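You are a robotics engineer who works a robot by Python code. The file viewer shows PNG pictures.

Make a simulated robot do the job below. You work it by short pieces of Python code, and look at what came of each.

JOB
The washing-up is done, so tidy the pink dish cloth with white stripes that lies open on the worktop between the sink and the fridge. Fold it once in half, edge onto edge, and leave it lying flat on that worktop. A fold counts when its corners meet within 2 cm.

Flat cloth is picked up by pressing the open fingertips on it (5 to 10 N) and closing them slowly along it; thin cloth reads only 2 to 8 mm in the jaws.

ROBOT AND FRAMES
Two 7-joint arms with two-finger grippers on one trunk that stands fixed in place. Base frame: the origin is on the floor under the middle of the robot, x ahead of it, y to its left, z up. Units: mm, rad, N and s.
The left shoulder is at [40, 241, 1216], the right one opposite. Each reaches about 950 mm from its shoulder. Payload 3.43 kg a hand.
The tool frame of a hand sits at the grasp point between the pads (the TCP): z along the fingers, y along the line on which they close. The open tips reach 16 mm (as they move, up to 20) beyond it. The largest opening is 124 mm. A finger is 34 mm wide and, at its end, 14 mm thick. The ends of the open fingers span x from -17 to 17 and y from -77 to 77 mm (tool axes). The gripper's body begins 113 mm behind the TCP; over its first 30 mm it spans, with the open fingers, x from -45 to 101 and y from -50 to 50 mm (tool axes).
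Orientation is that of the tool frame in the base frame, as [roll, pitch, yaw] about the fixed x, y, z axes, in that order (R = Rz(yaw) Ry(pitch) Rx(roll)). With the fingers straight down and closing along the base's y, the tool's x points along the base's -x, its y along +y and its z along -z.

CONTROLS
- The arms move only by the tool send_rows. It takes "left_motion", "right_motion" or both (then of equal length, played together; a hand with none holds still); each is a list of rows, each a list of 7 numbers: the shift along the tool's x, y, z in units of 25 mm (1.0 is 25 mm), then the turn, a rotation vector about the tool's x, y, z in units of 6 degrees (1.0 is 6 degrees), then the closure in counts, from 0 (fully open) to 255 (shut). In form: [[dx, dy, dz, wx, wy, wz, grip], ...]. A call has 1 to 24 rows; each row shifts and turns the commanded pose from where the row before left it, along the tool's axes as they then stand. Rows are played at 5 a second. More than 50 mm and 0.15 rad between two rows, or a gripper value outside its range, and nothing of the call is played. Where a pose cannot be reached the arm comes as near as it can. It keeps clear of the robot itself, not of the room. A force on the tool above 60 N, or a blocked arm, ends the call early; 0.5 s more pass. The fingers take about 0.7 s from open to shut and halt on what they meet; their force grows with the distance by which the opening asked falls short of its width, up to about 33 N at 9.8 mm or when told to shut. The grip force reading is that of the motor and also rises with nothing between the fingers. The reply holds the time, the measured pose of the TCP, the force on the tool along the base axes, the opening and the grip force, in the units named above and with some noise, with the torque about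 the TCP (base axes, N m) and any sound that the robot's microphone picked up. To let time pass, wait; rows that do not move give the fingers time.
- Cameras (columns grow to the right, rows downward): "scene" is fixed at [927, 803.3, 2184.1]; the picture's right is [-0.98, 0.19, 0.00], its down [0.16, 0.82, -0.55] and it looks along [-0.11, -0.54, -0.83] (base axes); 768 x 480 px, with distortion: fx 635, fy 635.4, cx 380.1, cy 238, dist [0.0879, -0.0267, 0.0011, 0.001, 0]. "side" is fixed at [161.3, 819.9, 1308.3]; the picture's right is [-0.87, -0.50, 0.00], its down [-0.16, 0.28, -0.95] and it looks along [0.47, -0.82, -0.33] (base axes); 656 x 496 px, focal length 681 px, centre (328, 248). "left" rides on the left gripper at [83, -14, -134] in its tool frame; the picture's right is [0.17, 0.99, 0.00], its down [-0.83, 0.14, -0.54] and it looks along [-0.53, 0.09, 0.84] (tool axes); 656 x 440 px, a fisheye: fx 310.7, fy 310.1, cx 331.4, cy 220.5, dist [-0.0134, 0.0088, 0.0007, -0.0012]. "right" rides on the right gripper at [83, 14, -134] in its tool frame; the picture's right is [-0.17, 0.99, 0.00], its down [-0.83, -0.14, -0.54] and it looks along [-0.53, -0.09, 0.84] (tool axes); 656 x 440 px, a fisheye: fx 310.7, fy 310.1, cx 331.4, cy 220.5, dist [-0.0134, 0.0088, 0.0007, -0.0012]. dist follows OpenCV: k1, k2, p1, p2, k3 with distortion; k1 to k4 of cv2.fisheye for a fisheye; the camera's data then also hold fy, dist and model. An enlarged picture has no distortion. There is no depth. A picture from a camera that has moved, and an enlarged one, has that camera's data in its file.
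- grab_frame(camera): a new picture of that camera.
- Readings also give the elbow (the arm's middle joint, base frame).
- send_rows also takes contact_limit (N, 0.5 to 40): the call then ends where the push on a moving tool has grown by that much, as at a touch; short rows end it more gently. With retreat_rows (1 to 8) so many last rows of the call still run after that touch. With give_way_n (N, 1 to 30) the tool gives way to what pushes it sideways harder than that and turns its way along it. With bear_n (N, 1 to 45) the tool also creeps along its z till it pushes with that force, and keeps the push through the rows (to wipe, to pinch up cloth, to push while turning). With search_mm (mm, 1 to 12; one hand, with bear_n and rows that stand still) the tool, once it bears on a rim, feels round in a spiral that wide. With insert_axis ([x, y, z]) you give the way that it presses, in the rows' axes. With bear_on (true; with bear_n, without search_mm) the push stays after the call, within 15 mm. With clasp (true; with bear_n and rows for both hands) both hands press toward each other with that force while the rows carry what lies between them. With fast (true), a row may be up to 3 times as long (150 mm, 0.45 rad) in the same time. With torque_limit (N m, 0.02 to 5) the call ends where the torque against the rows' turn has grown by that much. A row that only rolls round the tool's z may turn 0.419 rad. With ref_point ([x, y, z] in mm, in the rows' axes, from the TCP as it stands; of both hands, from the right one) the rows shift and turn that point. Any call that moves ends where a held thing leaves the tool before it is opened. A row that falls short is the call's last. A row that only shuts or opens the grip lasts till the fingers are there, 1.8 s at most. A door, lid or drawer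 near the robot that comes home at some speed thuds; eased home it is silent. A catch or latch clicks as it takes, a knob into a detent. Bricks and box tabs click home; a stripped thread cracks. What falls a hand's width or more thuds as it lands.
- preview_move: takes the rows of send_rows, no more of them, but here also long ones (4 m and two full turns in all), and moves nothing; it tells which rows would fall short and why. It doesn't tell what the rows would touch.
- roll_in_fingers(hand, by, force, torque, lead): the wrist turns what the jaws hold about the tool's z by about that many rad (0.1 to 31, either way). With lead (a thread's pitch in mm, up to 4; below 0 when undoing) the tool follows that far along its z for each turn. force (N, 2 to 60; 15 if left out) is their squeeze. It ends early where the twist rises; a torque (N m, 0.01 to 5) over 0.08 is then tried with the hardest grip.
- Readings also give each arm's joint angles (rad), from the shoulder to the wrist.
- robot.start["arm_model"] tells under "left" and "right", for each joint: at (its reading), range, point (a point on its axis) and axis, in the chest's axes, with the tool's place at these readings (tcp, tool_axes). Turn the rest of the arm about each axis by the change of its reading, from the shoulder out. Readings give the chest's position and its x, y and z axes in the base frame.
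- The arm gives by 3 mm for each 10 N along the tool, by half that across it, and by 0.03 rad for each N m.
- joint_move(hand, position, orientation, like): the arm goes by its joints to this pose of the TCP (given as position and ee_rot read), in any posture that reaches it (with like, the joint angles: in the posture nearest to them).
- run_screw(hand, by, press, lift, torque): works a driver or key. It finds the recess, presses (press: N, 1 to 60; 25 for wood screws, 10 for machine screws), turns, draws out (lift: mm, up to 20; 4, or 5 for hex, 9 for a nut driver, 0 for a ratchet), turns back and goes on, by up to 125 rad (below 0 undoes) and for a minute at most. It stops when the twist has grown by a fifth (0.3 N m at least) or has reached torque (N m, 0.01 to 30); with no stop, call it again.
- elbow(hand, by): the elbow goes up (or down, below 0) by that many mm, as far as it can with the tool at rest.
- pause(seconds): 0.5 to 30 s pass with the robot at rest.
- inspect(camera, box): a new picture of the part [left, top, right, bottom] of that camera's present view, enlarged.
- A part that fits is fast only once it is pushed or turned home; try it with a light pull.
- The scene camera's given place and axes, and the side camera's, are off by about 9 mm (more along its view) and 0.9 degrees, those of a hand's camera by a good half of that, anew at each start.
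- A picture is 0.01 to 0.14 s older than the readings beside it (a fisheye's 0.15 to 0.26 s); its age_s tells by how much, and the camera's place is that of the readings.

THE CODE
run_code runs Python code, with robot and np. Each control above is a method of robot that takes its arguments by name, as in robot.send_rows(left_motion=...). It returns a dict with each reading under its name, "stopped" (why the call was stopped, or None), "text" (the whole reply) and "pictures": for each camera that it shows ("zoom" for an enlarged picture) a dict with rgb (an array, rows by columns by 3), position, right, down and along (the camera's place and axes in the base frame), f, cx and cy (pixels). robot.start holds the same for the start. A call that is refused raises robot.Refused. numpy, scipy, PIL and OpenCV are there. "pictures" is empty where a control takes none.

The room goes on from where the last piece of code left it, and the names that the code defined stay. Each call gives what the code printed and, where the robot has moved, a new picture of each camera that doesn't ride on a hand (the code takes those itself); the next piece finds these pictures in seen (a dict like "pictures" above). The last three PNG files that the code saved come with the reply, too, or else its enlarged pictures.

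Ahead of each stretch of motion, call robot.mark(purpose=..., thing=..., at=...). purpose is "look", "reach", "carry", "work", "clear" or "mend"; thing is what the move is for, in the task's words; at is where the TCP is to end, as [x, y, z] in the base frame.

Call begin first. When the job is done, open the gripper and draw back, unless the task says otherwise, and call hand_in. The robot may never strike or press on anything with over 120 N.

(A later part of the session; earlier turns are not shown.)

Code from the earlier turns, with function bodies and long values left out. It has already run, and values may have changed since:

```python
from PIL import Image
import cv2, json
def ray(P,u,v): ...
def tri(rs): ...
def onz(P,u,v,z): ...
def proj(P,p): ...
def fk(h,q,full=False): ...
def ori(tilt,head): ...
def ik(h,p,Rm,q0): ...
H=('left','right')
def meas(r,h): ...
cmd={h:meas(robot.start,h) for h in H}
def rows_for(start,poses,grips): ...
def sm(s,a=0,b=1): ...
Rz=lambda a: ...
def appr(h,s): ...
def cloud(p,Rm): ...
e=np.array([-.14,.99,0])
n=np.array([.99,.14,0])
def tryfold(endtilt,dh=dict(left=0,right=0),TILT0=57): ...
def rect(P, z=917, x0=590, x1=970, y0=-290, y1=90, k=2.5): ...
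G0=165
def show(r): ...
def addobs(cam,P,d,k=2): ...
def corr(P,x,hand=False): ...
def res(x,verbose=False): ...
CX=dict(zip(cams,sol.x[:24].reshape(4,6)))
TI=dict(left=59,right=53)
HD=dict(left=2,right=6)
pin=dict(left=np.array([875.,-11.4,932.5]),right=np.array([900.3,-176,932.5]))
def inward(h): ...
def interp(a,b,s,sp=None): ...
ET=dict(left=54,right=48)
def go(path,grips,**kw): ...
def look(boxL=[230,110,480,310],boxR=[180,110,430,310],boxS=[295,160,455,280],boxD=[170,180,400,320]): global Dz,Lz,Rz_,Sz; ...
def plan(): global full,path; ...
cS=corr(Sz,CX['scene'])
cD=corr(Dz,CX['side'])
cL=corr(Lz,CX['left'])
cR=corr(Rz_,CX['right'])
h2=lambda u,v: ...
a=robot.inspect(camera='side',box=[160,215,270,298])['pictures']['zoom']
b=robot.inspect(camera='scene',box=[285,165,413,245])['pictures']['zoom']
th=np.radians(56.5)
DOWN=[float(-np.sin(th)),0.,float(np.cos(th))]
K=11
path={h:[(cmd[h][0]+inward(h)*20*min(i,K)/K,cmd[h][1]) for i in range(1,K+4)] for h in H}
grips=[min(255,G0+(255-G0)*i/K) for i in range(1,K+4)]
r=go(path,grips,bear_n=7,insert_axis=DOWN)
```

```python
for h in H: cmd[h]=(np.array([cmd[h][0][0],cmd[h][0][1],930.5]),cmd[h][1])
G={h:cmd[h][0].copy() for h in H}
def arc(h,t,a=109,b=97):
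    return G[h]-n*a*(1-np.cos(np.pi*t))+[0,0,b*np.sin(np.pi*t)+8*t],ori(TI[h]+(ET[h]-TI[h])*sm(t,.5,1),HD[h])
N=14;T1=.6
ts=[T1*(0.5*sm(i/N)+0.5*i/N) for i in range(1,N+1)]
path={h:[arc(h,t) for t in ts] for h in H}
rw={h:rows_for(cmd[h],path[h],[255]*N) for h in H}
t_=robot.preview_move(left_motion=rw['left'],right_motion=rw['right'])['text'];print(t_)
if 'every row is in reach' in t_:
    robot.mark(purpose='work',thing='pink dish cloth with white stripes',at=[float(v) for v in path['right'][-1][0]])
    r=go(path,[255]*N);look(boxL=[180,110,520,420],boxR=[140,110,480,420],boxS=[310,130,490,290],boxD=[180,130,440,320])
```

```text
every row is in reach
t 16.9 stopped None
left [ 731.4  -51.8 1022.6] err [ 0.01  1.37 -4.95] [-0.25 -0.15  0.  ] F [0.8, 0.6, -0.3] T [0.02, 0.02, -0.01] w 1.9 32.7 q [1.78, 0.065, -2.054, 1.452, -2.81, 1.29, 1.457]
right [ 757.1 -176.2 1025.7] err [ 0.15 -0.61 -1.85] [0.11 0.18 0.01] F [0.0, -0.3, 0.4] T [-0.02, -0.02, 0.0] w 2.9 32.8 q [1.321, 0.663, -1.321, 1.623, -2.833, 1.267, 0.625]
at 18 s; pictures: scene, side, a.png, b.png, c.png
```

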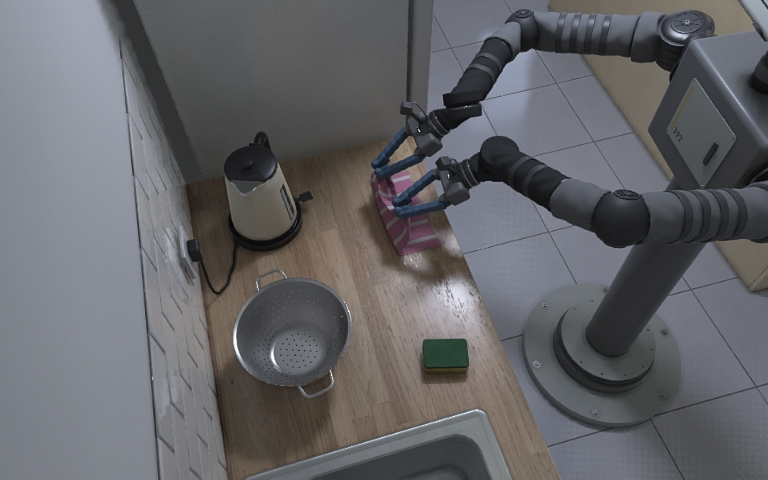

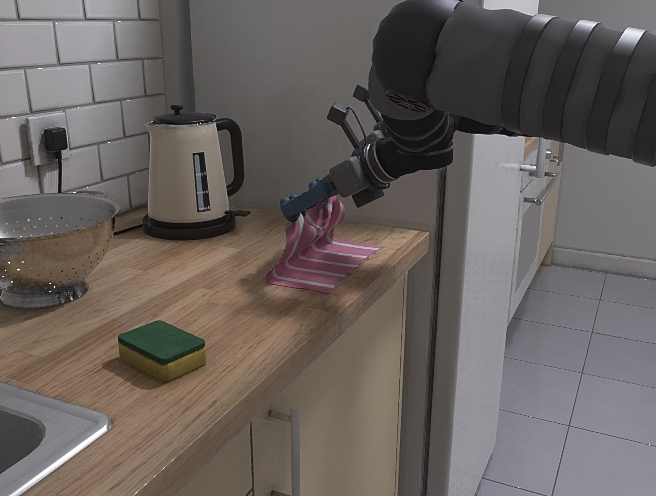

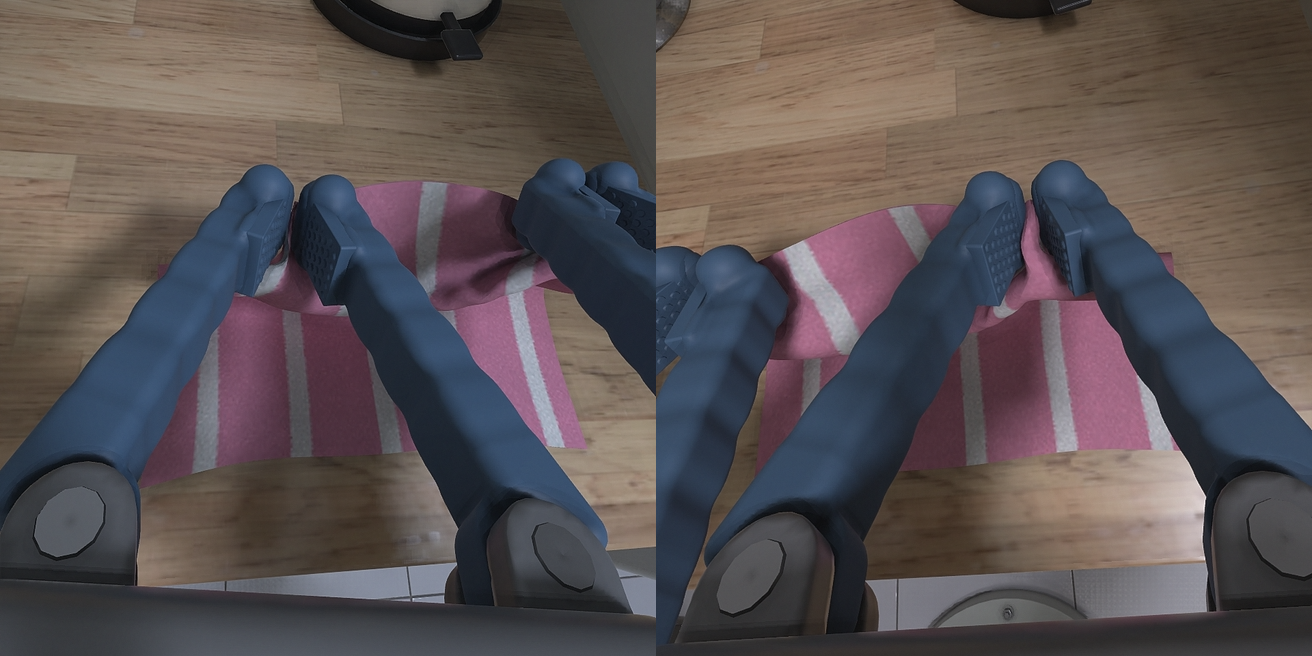

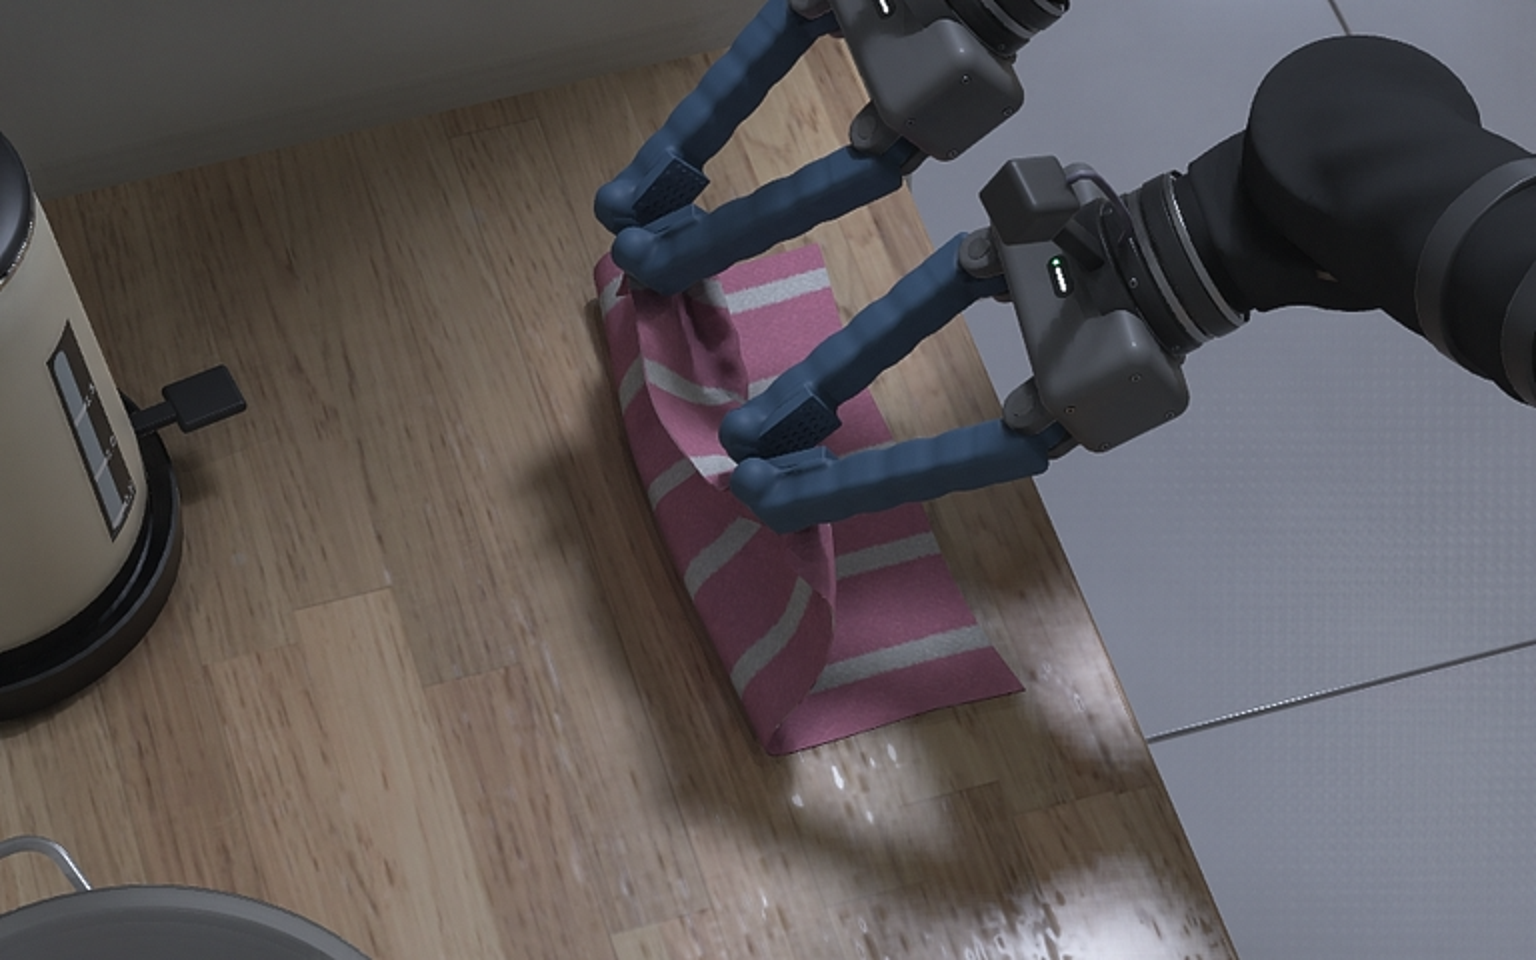

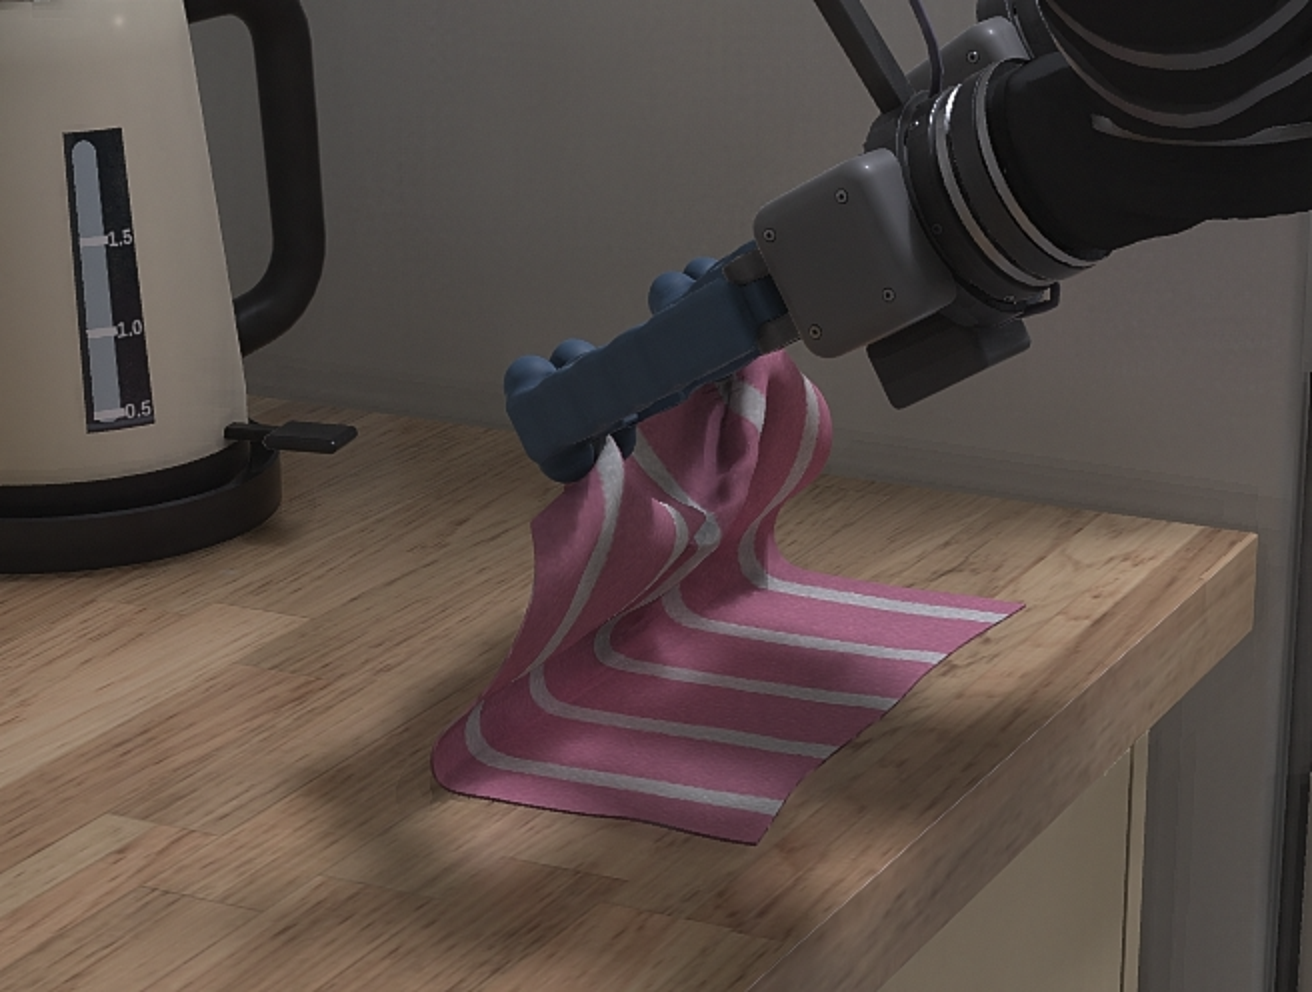

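```python
def cams_():
    global cS,cD,cL,cR
    cS=corr(Sz,CX['scene']);cD=corr(Dz,CX['side']);cL=corr(Lz,CX['left']);cR=corr(Rz_,CX['right'])
cams_()
Cn=tri([ray(cS,*h2(1024,690)),ray(cD,*h2(757,844))]);Bn=tri([ray(cS,*h2(820,243)),ray(cD,*h2(1025,605)),ray(cL,586,448)])
print(Cn,Bn)
Cn=Cn[0];Bn=Bn[0]
def loc(p): return np.array([(p-Cn)@n,(p-Cn)@e,p[2]-910])
fl=tri([ray(cS,*h2(768,750)),ray(cD,*h2(432,765))]);print('left loop',fl,loc(fl[0]))
print('B',loc(Bn))
print('right loop',loc(onz(cR,1174-656,256,922)),loc(onz(cS,*h2(594,272),922)))
print('corner D',loc(tri([ray(cS,*h2(800,577)),ray(cD,*h2(532,522))])[0]),tri([ray(cS,*h2(800,577)),ray(cD,*h2(532,522))]))
for h in H:
    p,Rm=meas(r,h);print(h,'grip',loc(p+Rm@[-12,0,12]))
print('mid edge stripe',loc(tri([ray(cL,435,182),ray(cR,793-656,247)])[0]))
a=robot.inspect(camera='side',box=[255,180,385,300])['pictures']['zoom']
b=robot.inspect(camera='scene',box=[345,160,465,260])['pictures']['zoom']
for nme,P in zip('ab',(a,b)): Image.fromarray(P['rgb']).resize((P['rgb'].shape[1]*2,P['rgb'].shape[0]*2),Image.BICUBIC).save(nme+'.png')
```

```text
(array([641.52,  -2.1 , 910.72]), [0.2, 0.2]) (array([ 672.31, -247.82,  909.92]), [0.1, 0.0, 0.1])
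left loop (array([749.66,  11.32, 918.79]), [0.3, 0.3]) [108.94  -1.86   8.79]
B [  -3.92 -247.58   -0.08]
right loop [  95.67 -255.23   12.  ] [  97.07 -255.46   12.  ]
corner D [ 86.83 -28.25  82.43] (array([731.47, -17.91, 992.43]), [0.3, 0.3])
left grip [ 86.21 -62.53  96.17]
right grip [  92.21 -188.58   98.87]
mid edge stripe [  91.16 -109.89  132.99]
at 21 s; pictures: a.png, b.png
```

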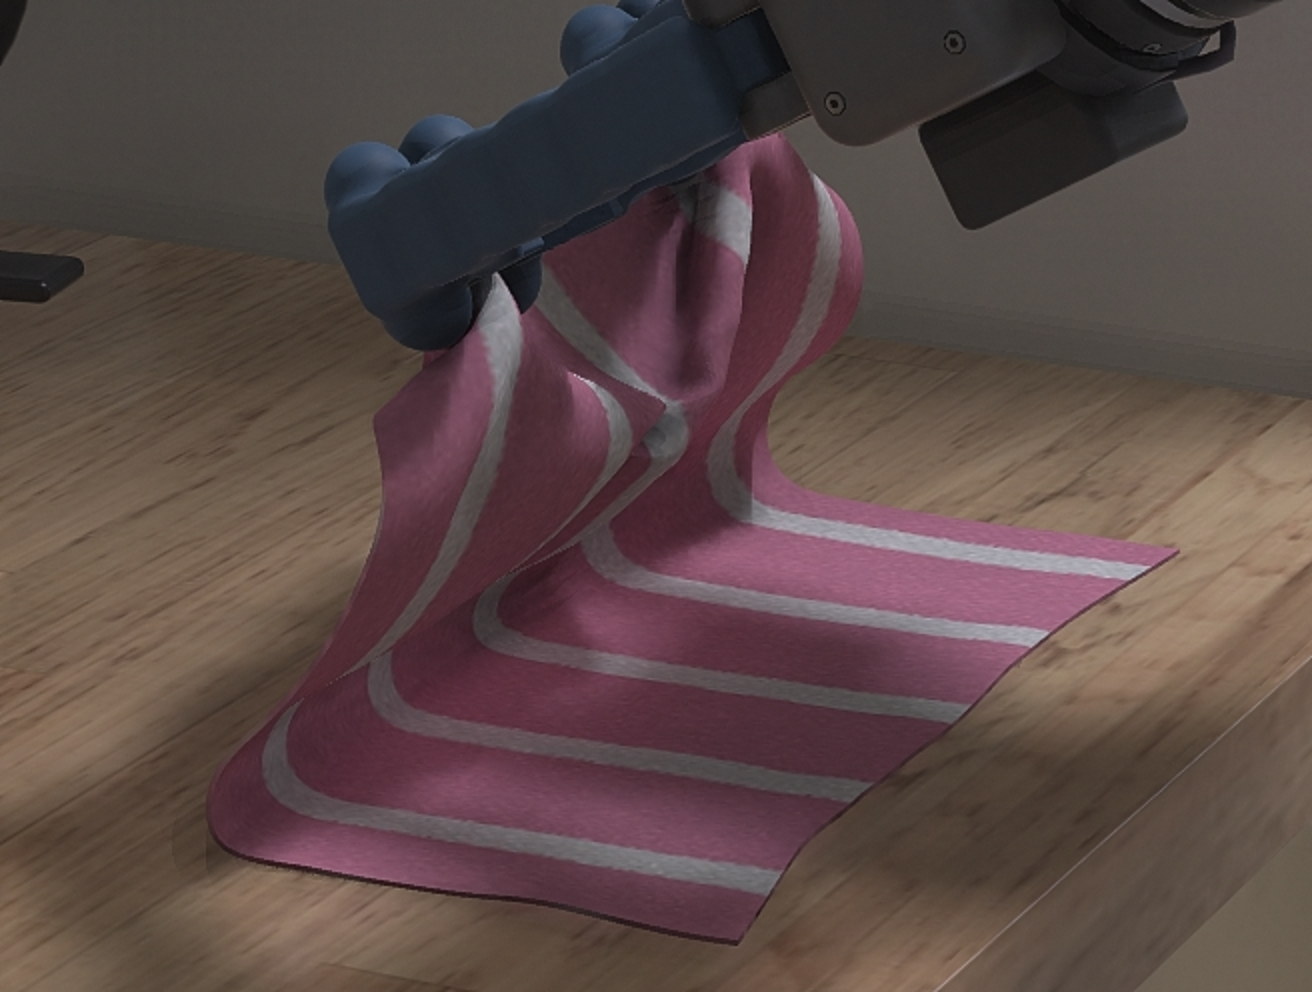

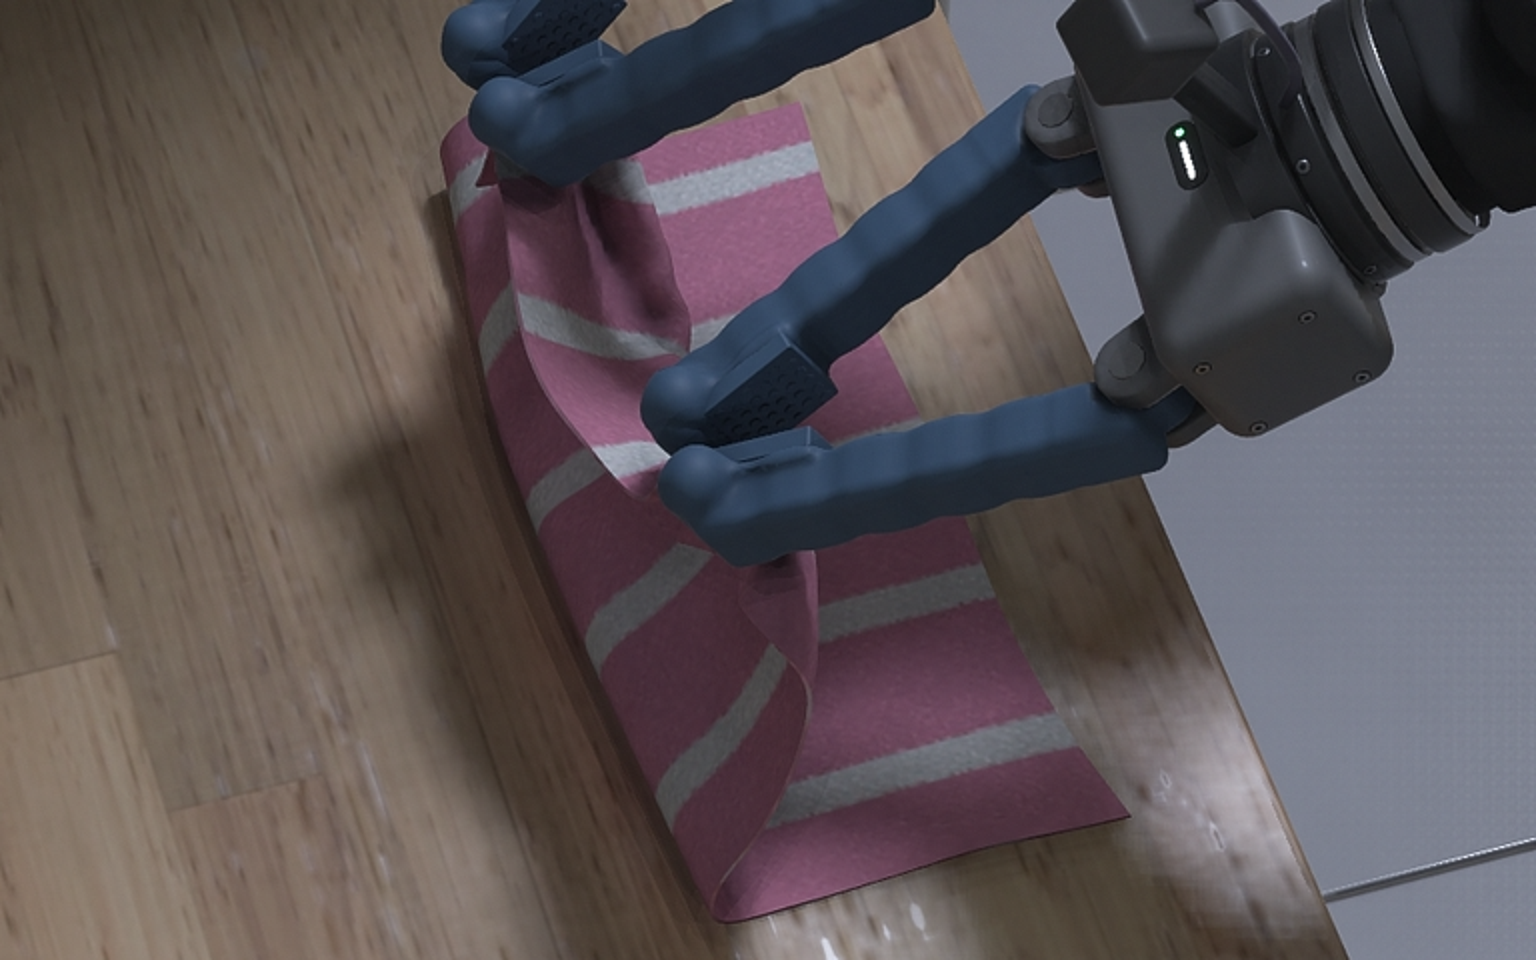

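```python
import time
def sim(cs,XR,HR,damp,stiffL,mu=.5,Tmove=1.2):
    B=len(cs);Nn=32;l=8.;g=9810.;dt=3e-4
    P=np.zeros((B,Nn,2));P[:,:,0]=np.arange(Nn)*l;V=np.zeros_like(P)
    kb=(g*cs**3/l**3)[:,None]*np.ones((1,Nn-2))   # torque per rad per node mass
    idx=np.arange(1,Nn-1)[None,:]
    ridge=(idx>=Nn-3-stiffL[:,None]/l)
    ks=2.0e6;out={}
    T0=1.8;T1=T0+Tmove;T2=T1+.3;T3=T2+1.3
    gi=Nn-3
    for it in range(int(T3/dt)):
        t=it*dt
        d=P[:,1:]-P[:,:-1];ln=np.linalg.norm(d,axis=2);u=d/ln[...,None]
        dv=((V[:,1:]-V[:,:-1])*u).sum(2)
        f=(ks*(ln-l)+200*dv)[...,None]*u
        F=np.zeros_like(P);F[:,:-1]+=f;F[:,1:]-=f
        ang=np.arctan2(u[:,:-1,0]*u[:,1:,1]-u[:,:-1,1]*u[:,1:,0],(u[:,:-1]*u[:,1:]).sum(2))
        nr=np.stack([-u[...,1],u[...,0]],-1)/ln[...,None]
        om=((V[:,1:]-V[:,:-1])*nr).sum(2)
        k=kb*np.where(ridge,6,1) if t<T2 else kb
        m=(k*ang/l+kb/l*.004*(om[:,1:]-om[:,:-1]))[...,None]*l/ l*l
        m=m/ l*1.0
        F[:,2:]-=m*nr[:,1:]*l;F[:,1:-1]+=m*(nr[:,1:]+nr[:,:-1])*l;F[:,:-2]-=m*nr[:,:-1]*l
        F[...,1]-=g;F-=damp[:,None,None]*V
        V+=F*dt
        pen=np.maximum(0,-(P[...,1]/dt+V[...,1]));V[...,1]+=pen
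        V[...,0]-=np.sign(V[...,0])*np.minimum(np.abs(V[...,0]),mu*pen)
        if t<T2:
            if t<T0:
                s=.6*sm(t/(T0-.2));gx=np.full(B,232-109*(1-np.cos(np.pi*s)));gz=np.full(B,102*np.sin(np.pi*s))
            else:
                s=sm((t-T0)/Tmove);gx=89.3+(XR-89.3)*(1-(1-s)**1.4);gz=97+(HR-97)*s**1.2
            for j in range(3):
                V[:,gi+j,0]=(gx+j*l-P[:,gi+j,0])/dt;V[:,gi+j,1]=(gz-P[:,gi+j,1])/dt
        P+=V*dt
        if it==int(T0/dt): out['mid']=P.copy()
        if it==int(T2/dt)-1: out['pre']=P.copy()
    out['end']=P.copy();return out
import itertools
sc=list(itertools.product([9,12,16],[0,32],[(25,20),(45,20),(25,45),(40,45),(55,45),(40,70),(55,70)],[2,12]))
t0=time.time()
o=sim(np.array([s[0] for s in sc],float),np.array([s[2][0] for s in sc],float),np.array([s[2][1] for s in sc],float),np.array([s[3] for s in sc],float),np.array([s[1] for s in sc],float))
print(time.time()-t0)
img=np.full((6*170,8*200,3),255,np.uint8)
def draw(Pp,r_,c_,col):
    pts=np.stack([c_*200+40+Pp[:,0],r_*170+150-Pp[:,1]],-1);cv2.polylines(img,[(pts*16).astype(np.int32)],False,col,1,cv2.LINE_AA,4)
for i,s in enumerate(sc):
    r_=i//14;c_=1+(i%14)//2
    draw(o['mid'][i],r_,0,(0,0,0))
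    if s[3]==2: draw(o['pre'][i],r_,c_,(150,150,150));cv2.putText(img,str(s[:3]),(c_*200+10,r_*170+20),0,.45,(0,0,0))
    draw(o['end'][i]+[0,0 if s[3]==2 else -8],r_,c_,(255,0,0) if s[3]==2 else (0,0,255))
    cv2.putText(img,'%d'%(o['end'][i,-1,0]-o['end'][i,0,0]),(c_*200+10+(40 if s[3]!=2 else 0),r_*170+40),0,.45,(255,0,0) if s[3]==2 else (0,0,255))
Image.fromarray(img).save('sim.png')
```

```text
14.609560251235962
at 21 s; pictures: sim.png
```

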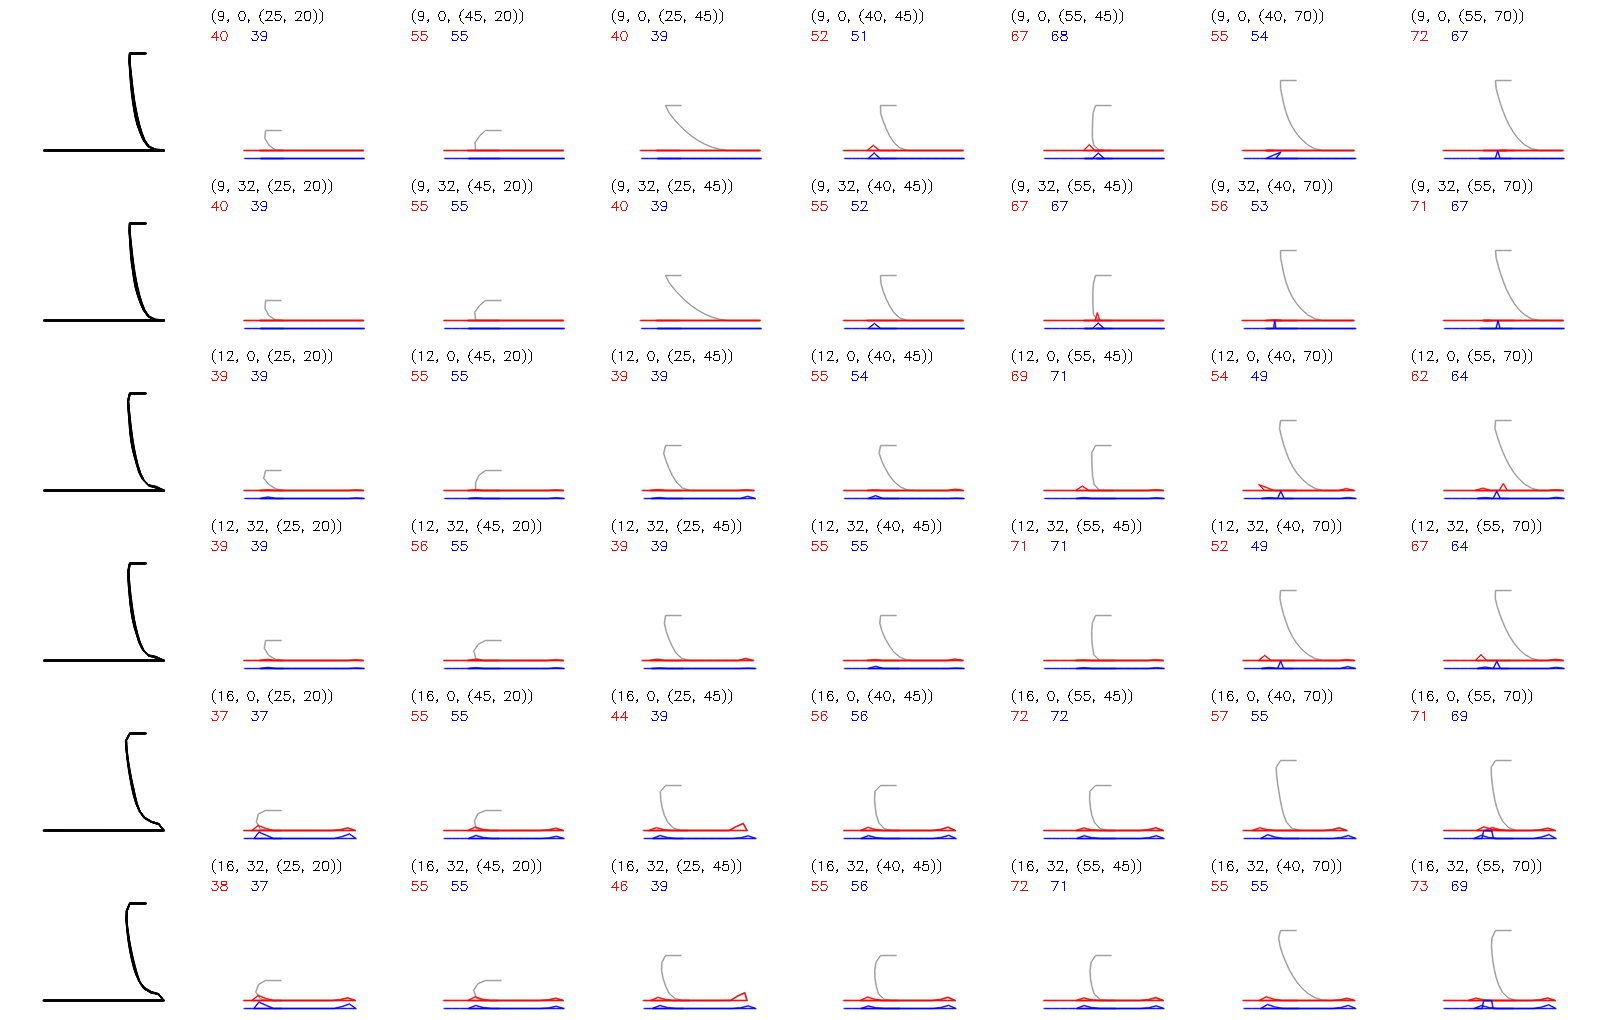

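```python
def run(sc):
    o=sim(np.array([2*s[0] for s in sc],float),np.array([s[2][0] for s in sc],float),np.array([s[2][1] for s in sc],float),np.array([s[3] for s in sc],float),np.array([s[1] for s in sc],float))
    global img
    img=np.full((6*170,8*200,3),255,np.uint8)
    for i,s in enumerate(sc):
        r_=i//14;c_=1+(i%14)//2
        draw(o['mid'][i],r_,0,(0,0,0))
        if s[3]==2: draw(o['pre'][i],r_,c_,(150,150,150));cv2.putText(img,str(s[:3]),(c_*200+10,r_*170+20),0,.45,(0,0,0))
        draw(o['end'][i]+[0,0 if s[3]==2 else -8],r_,c_,(255,0,0) if s[3]==2 else (0,0,255))
        cv2.putText(img,'%d'%(o['end'][i,-1,0]-o['end'][i,0,0]),(c_*200+10+(40 if s[3]!=2 else 0),r_*170+40),0,.45,(255,0,0) if s[3]==2 else (0,0,255))
    Image.fromarray(img).save('sim.png');return o
sc=list(itertools.product([10,13,17],[0,32],[(25,20),(45,20),(25,45),(40,45),(55,45),(40,70),(55,70)],[2,12]))
o=run(sc)
```

```text
at 21 s; pictures: sim.png
```

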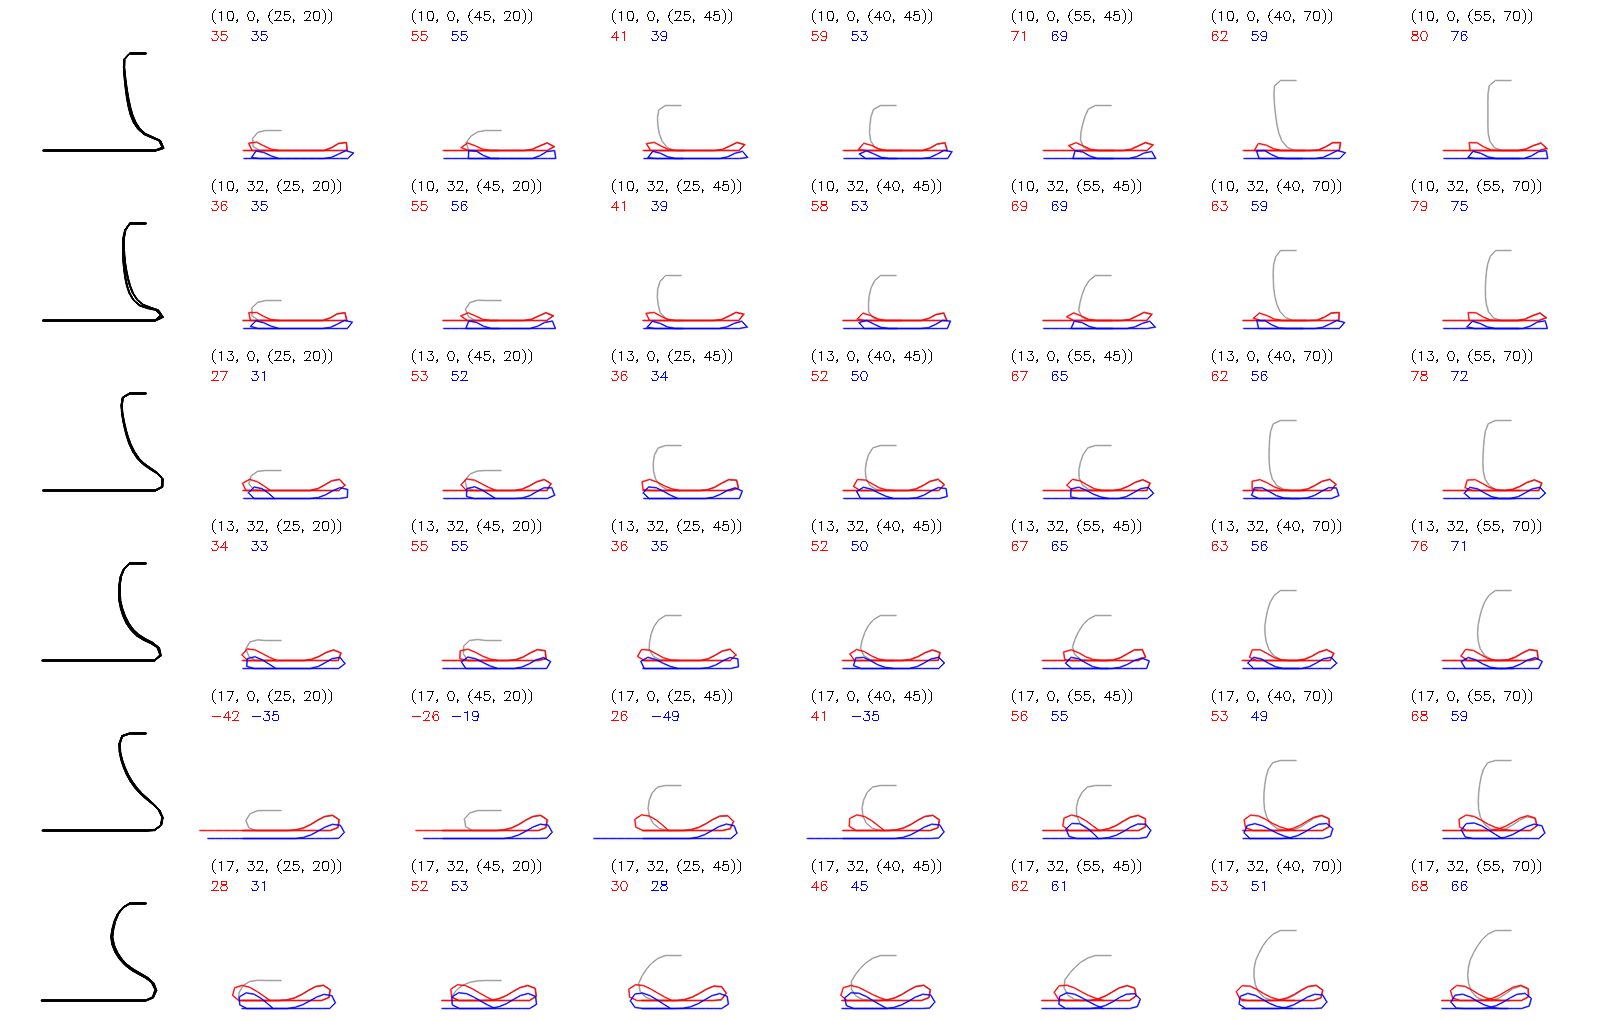

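```python
def sim2(cs,XR,HR,PH,damp,stiffL,mu=.5,Tmove=1.2):
    B=len(cs);Nn=32;l=8.;g=9810.;dt=3e-4
    P=np.zeros((B,Nn,2));P[:,:,0]=np.arange(Nn)*l;V=np.zeros_like(P)
    kb=(g*cs**3/l**2)[:,None]*np.ones((1,Nn-2))
    idx=np.arange(1,Nn-1)[None,:];ridge=(idx>=Nn-3-stiffL[:,None]/l)
    ks=2.0e6;out={};T0=1.8;T1=T0+Tmove;T2=T1+.3;T3=T2+1.3;gi=Nn-3
    for it in range(int(T3/dt)):
        t=it*dt
        d=P[:,1:]-P[:,:-1];ln=np.linalg.norm(d,axis=2);u=d/ln[...,None]
        dV=V[:,1:]-V[:,:-1];f=(ks*(ln-l)+200*(dV*u).sum(2))[...,None]*u
        F=np.zeros_like(P);F[:,:-1]+=f;F[:,1:]-=f
        ang=np.arctan2(u[:,:-1,0]*u[:,1:,1]-u[:,:-1,1]*u[:,1:,0],(u[:,:-1]*u[:,1:]).sum(2))
        nr=np.stack([-u[...,1],u[...,0]],-1)/ln[...,None];om=(dV*nr).sum(2)
        k=kb*np.where(ridge,5,1) if t<T2 else kb
        m=(k*ang+kb*.004*(om[:,1:]-om[:,:-1]))[...,None]
        F[:,2:]-=m*nr[:,1:];F[:,1:-1]+=m*(nr[:,1:]+nr[:,:-1]);F[:,:-2]-=m*nr[:,:-1]
        F[...,1]-=g;F-=damp[:,None,None]*V;V+=F*dt
        pen=np.maximum(0,-(P[...,1]/dt+V[...,1]));V[...,1]+=pen
        V[...,0]-=np.sign(V[...,0])*np.minimum(np.abs(V[...,0]),mu*pen)
        if t<T2:
            if t<T0:
                s=.6*sm(t/(T0-.2));gx=np.full(B,232-109*(1-np.cos(np.pi*s)));gz=np.full(B,102*np.sin(np.pi*s));ph=0*PH
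            else:
                s=sm((t-T0)/Tmove);gx=89.3+(XR-89.3)*(1-(1-s)**1.4);gz=97+(HR-97)*s**1.2;ph=np.radians(PH)*s
            for j in range(3):
                V[:,gi+j,0]=(gx+j*l*np.cos(ph)-P[:,gi+j,0])/dt;V[:,gi+j,1]=(gz+j*l*np.sin(ph)-P[:,gi+j,1])/dt
        P+=V*dt
        if it==int(T0/dt): out['mid']=P.copy()
        if it==int(T2/dt)-1: out['pre']=P.copy()
    out['end']=P.copy();return out
RP=[(30,10),(30,20),(30,35),(10,20),(45,25)];PHS=[-8,10,25,40,55]
sc=list(itertools.product([13,16,19],PHS,RP))
o=sim2(*[np.array(v,float) for v in zip(*[(s[0],s[2][0],s[2][1],s[1],5,24) for s in sc])])
E=(o['end'][:,-1,0]-o['end'][:,0,0]).reshape(3,5,5);fl=(o['end'][:,-1,0]<o['end'][:,-3,0]).reshape(3,5,5)
print(RP)
for i,c_ in enumerate([13,16,19]):
    for j,ph in enumerate(PHS): print(c_,ph,['%4d%s'%(E[i,j,k],'F' if fl[i,j,k] else ' ') for k in range(5)])
rel=dict(left=np.array([680,-60,950.]),right=np.array([698,-185,950.]))
for h in H:
    for tilt in (55,65,75,85,95):
        row=[]
        for hd in (0,10,20,30,40,50,60):
            hd_=hd if h=='right' else -hd
            q,er=ik(h,rel[h],ori(tilt,hd_),np.array(r[h+'_joint angles']));row.append('%5.0f'%er)
        print(h,tilt,row)
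```

```text
[(30, 10), (30, 20), (30, 35), (10, 20), (45, 25)]
13 -8 ['  41 ', '  38 ', '  39 ', '  17 ', '  54 ']
13 10 ['  38 ', '  36 ', '  38 ', '  16 ', '  53 ']
13 25 ['  35 ', '  32 ', '  35 ', '  17 ', '  51 ']
13 40 ['  33 ', '  31 ', '  33 ', ' -41F', '  49 ']
13 55 ['  34 ', '  32 ', '  29 ', ' -40F', '  46 ']
16 -8 ['  40 ', '  35 ', '  35 ', '  14 ', '  52 ']
16 10 ['  39 ', '  31 ', '  31 ', '  18 ', '  49 ']
16 25 ['  38 ', '  33 ', '  29 ', ' -51F', '  42 ']
16 40 ['  38 ', '  36 ', '  31 ', ' -48F', '  46 ']
16 55 [' -30F', ' -33F', ' -38F', ' -45F', '  48 ']
19 -8 ['  40 ', '  33 ', '  31 ', ' -69F', '  48 ']
19 10 ['  42 ', ' -50F', ' -56F', ' -63F', ' -41F']
19 25 ['  42 ', ' -46F', ' -51F', ' -59F', ' -36F']
19 40 ['  39 ', ' -42F', ' -47F', ' -55F', ' -31F']
19 55 [' -34F', ' -37F', ' -42F', ' -51F', ' -26F']
left 55 ['    0', '    0', '    1', '    2', '    0', '    0', '    0']
left 65 ['    0', '   19', '   44', '   44', '    5', '    0', '    0']
left 75 ['   30', '   57', '   83', '   40', '    2', '    0', '    0']
left 85 ['   68', '   94', '  122', '  148', '    0', '    0', '    0']
left 95 ['  110', '  132', '  159', '  187', '    0', '    0', '    0']
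right 55 ['   15', '   15', '    0', '    0', '    0', '    0', '    0']
right 65 ['   60', '   54', '   13', '    0', '    0', '    0', '    0']
right 75 ['   62', '   40', '    5', '    0', '    0', '    0', '    0']
right 85 ['   22', '    0', '    0', '    0', '    0', '    0', '    0']
right 95 ['    0', '    0', '    0', '    0', '    0', '    0', '    0']
at 21 s; pictures: none, as the robot has not moved
```

```python
from scipy.interpolate import CubicSpline
def sim3(cs,stiffL,mu,WP,gap,damp=5,muf=1.0):
    B=len(cs);Nn=32;l=8.;g=9810.;dt=3e-4;mu=mu[:,None]
    P=np.zeros((B,Nn,2));P[:,:,0]=np.arange(Nn)*l;V=np.zeros_like(P)
    kb=(g*cs**3/l**2)[:,None]*np.ones((1,Nn-2))
    idx=np.arange(1,Nn-1)[None,:];ridge=(idx>=Nn-3-stiffL[:,None]/l)
    ks=2.0e6;out={};T0=1.4;T1=T0+1.5;T2=T1+.15;T3=T2+.3;T4=T3+1.2;T5=T4+.4;gi=Nn-3
    sp=CubicSpline([0,.5,1],np.concatenate([np.tile([[[89.3,92]]],(B,1,1)),WP],1).transpose(1,0,2))
    a_=np.radians(40);sh=np.array([-np.cos(a_),np.sin(a_)]);prev=None
    for it in range(int(T5/dt)):
        t=it*dt
        d=P[:,1:]-P[:,:-1];ln=np.linalg.norm(d,axis=2);u=d/ln[...,None]
        dV=V[:,1:]-V[:,:-1];f=(ks*(ln-l)+200*(dV*u).sum(2))[...,None]*u
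        F=np.zeros_like(P);F[:,:-1]+=f;F[:,1:]-=f
        ang=np.arctan2(u[:,:-1,0]*u[:,1:,1]-u[:,:-1,1]*u[:,1:,0],(u[:,:-1]*u[:,1:]).sum(2))
        nr=np.stack([-u[...,1],u[...,0]],-1)/ln[...,None];om=(dV*nr).sum(2)
        k=kb*np.where(ridge,5,1) if t<T2 else kb
        m=(k*ang+kb*.003*(om[:,1:]-om[:,:-1]))[...,None]
        F[:,2:]-=m*nr[:,1:];F[:,1:-1]+=m*(nr[:,1:]+nr[:,:-1]);F[:,:-2]-=m*nr[:,:-1]
        F[...,1]-=g;F-=damp*V;V+=F*dt
        if t<T0:
            s=.6*sm(t/(T0-.1));G_=np.tile([232-109*(1-np.cos(np.pi*s)),96.7*np.sin(np.pi*s)],(B,1))
        elif t<T3: G_=sp(sm((t-T0)/1.5))
        else:
            s=sm((t-T3)/1.2);G_=WP[:,1].copy();G_[:,0]+=s*(-45-G_[:,0]);G_[:,1]+=(gap-G_[:,1])*sm(s,0,.2)+25*sm(s,.7,1)
        if t>=T2:
            C=G_+[0,8.5];vf=(G_-prev)/dt
            rel_=P-C[:,None];al=np.clip(rel_@sh,0,100);dd=rel_-al[...,None]*sh;dist=np.linalg.norm(dd,axis=2)+1e-9;nn=dd/dist[...,None]
            rad=8.5-4*np.clip(al/6,0,1)
            vr=V-vf[:,None];vn=(vr*nn).sum(2);pen=np.maximum(0,np.minimum((rad-dist)/dt,50)-vn)
            tt=np.stack([-nn[...,1],nn[...,0]],-1);vt=(vr*tt).sum(2)
            V+=pen[...,None]*nn-(np.sign(vt)*np.minimum(np.abs(vt),muf*pen))[...,None]*tt
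        prev=G_
        pen=np.maximum(0,-(P[...,1]/dt+V[...,1]));V[...,1]+=pen
        V[...,0]-=np.sign(V[...,0])*np.minimum(np.abs(V[...,0]),mu*pen)
        if t<T2:
            for j in range(3): V[:,gi+j]=(G_+[j*l,0]-P[:,gi+j])/dt
        P+=V*dt
        if it==int(T0/dt): out['mid']=P.copy()
        if it==int(T2/dt)-1: out['pre']=P.copy()
        if it==int(T3/dt)-1: out['rel']=P.copy()
    out['end']=P.copy();return out
W=[((60,55),(45,10)),((85,50),(60,10)),((110,45),(60,10)),((125,40),(60,10)),((140,35),(60,10)),((125,40),(45,10)),((140,35),(45,10)),((140,35),(75,10))]
mods=[(13,24,.6),(16,0,.6),(16,24,.6),(16,40,.6),(16,24,1.),(19,24,.6)]
sc=list(itertools.product(mods,W))
t0=time.time()
o=sim3(np.array([s[0][0] for s in sc],float),np.array([s[0][1] for s in sc],float),np.array([s[0][2] for s in sc]),np.array([s[1] for s in sc],float),np.full(len(sc),6.))
img=np.full((6*170,8*200,3),255,np.uint8)
for i,s in enumerate(sc):
    r_,c_=divmod(i,8)
    draw(o['mid'][i]+[0,10],r_,c_,(200,200,200));draw(o['pre'][i]+[0,10],r_,c_,(0,0,0));draw(o['end'][i]-[0,15],r_,c_,(255,0,0))
    cv2.putText(img,str(s[0])+' %d'%(o['end'][i,-1,0]-o['end'][i,0,0]),(c_*200+5,r_*170+20),0,.45,(0,0,0));cv2.putText(img,str(s[1])+' f%d'%(o['pre'][i,:,0].max()-o['pre'][i,0,0]),(c_*200+5,r_*170+36),0,.4,(0,0,0))
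Image.fromarray(img).save('sim.png'); print(time.time()-t0)
```

```text
18.361839771270752
at 21 s; pictures: sim.png
```

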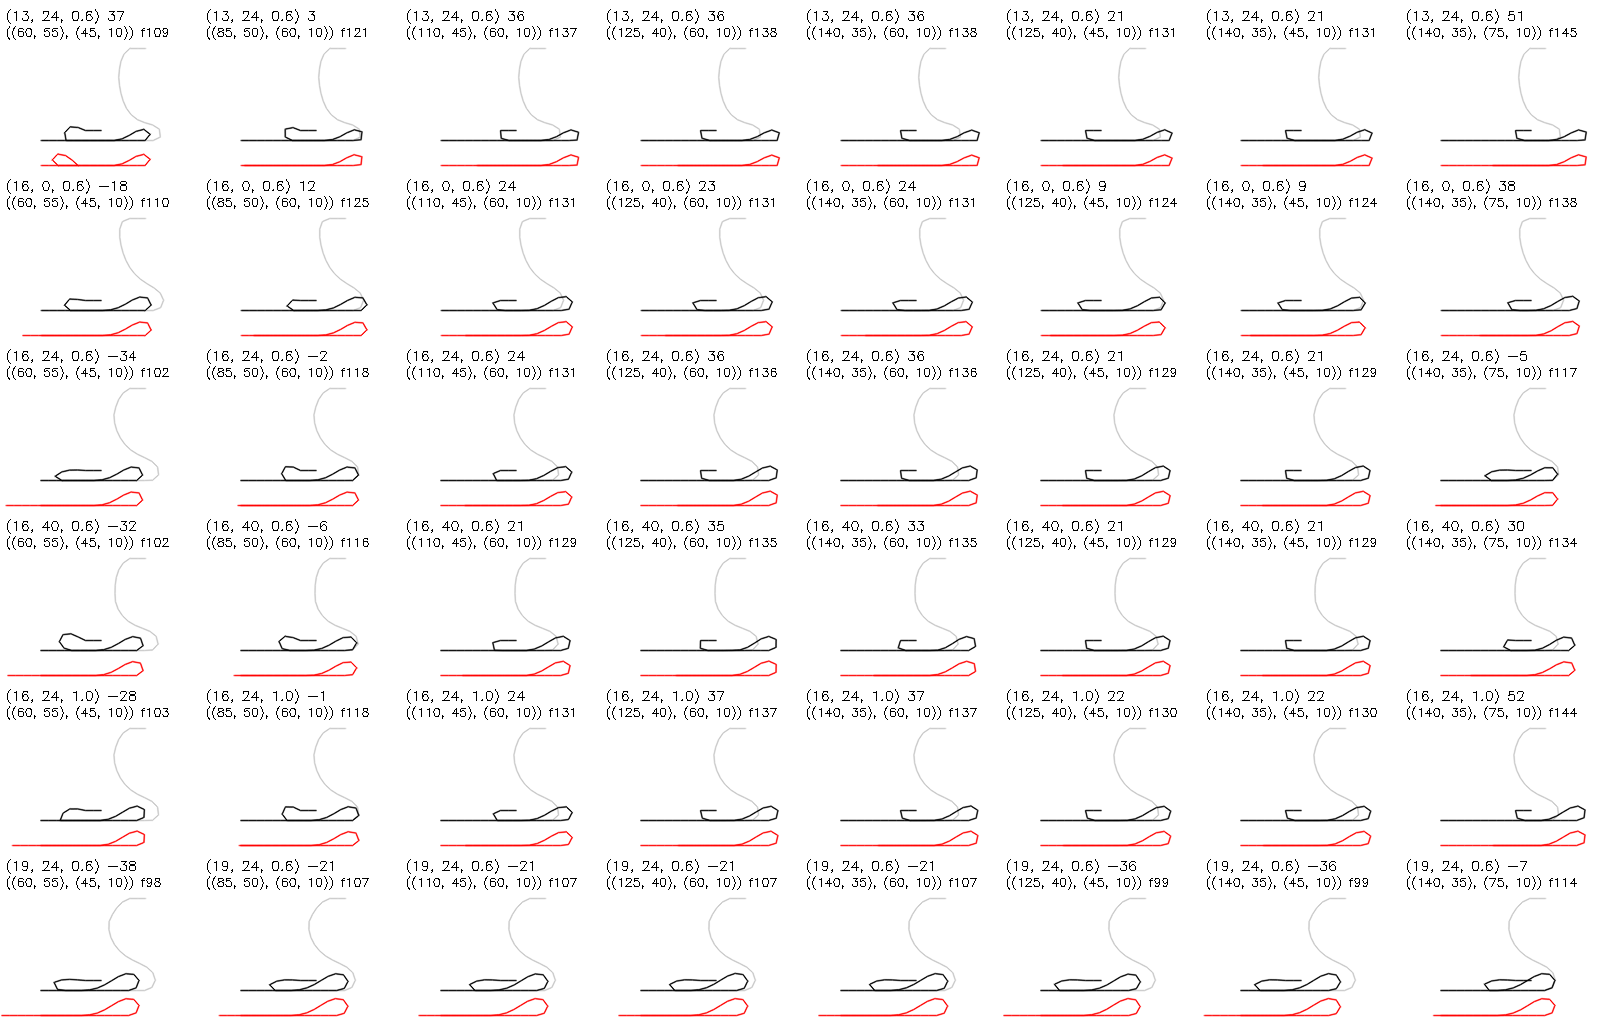

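```python
cmd['left']=(cmd['left'][0]+[0,1.0,-4.3],cmd['left'][1]);cmd['right']=(cmd['right'][0]+[0,-.3,-1.5],cmd['right'][1])
def tilt_of(Rm): return np.degrees(np.arccos(-Rm[2,2]))
T0_={h:tilt_of(cmd[h][1]) for h in H};ET=dict(left=57,right=51)
WPs=dict(left=[(0,0),(20,-44),(-10,-77)],right=[(0,0),(24,-46),(-10,-80)])
N=16;path={}
for h in H:
    sp=CubicSpline([0,.5,1],np.array(WPs[h],float));path[h]=[]
    for i in range(1,N+1):
        s=.5*sm(i/N)+.5*i/N;d=sp(s)
        path[h].append((cmd[h][0]+n*d[0]+[0,0,d[1]],ori(T0_[h]+(ET[h]-T0_[h])*sm(s,.4,1),HD[h])))
    print(h,[loc(p)[[0,2]].round().tolist() for p,_ in path[h]])
ext={h:path[h]+[(path[h][-1][0]-n*d,path[h][-1][1]) for d in (15,30,45)] for h in H}
rw={h:rows_for(cmd[h],ext[h],[255]*len(ext[h])) for h in H}
print(robot.preview_move(left_motion=rw['left'],right_motion=rw['right'])['text'])
rw={h:rows_for(cmd[h],path[h],[255]*N) for h in H}
t_=robot.preview_move(left_motion=rw['left'],right_motion=rw['right'])['text'];print(t_)
if 'every row is in reach' in t_:
    robot.mark(purpose='work',thing='pink dish cloth with white stripes',at=[float(v) for v in path['right'][-1][0]])
    r=go(path,[255]*N);look(boxL=[150,90,520,420],boxR=[140,90,510,420],boxS=[340,155,475,265],boxD=[235,200,400,315])
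```

```text
left [[85.0, 110.0], [89.0, 105.0], [93.0, 100.0], [96.0, 94.0], [99.0, 88.0], [101.0, 82.0], [102.0, 75.0], [102.0, 69.0], [101.0, 63.0], [98.0, 58.0], [94.0, 53.0], [90.0, 48.0], [85.0, 44.0], [80.0, 41.0], [76.0, 38.0], [72.0, 36.0]]
right [[94.0, 112.0], [98.0, 107.0], [103.0, 102.0], [107.0, 96.0], [110.0, 90.0], [113.0, 83.0], [114.0, 76.0], [114.0, 70.0], [112.0, 64.0], [110.0, 58.0], [106.0, 53.0], [101.0, 48.0], [95.0, 44.0], [90.0, 41.0], [84.0, 38.0], [80.0, 36.0]]
every row is in reach
every row is in reach
t 28.0 stopped None
left [721.2 -54.6 947.7] err [-0.29 -1.03  1.45] [ 0.1  -0.36 -0.2 ] F [0.1, 0.1, -0.2] T [0.02, -0.01, 0.0] w 1.9 32.6 q [1.663, 0.028, -2.103, 1.401, -2.875, 1.271, 1.522]
right [ 746.3 -176.8  944.2] err [-0.75  0.49 -1.85] [ 0.09  0.07 -0.16] F [0.0, -0.4, 0.2] T [-0.01, 0.01, 0.01] w 2.9 33.2 q [1.309, 0.67, -1.513, 1.604, -2.866, 1.114, 0.833]
at 29 s; pictures: scene, side, a.png, b.png, c.png
```

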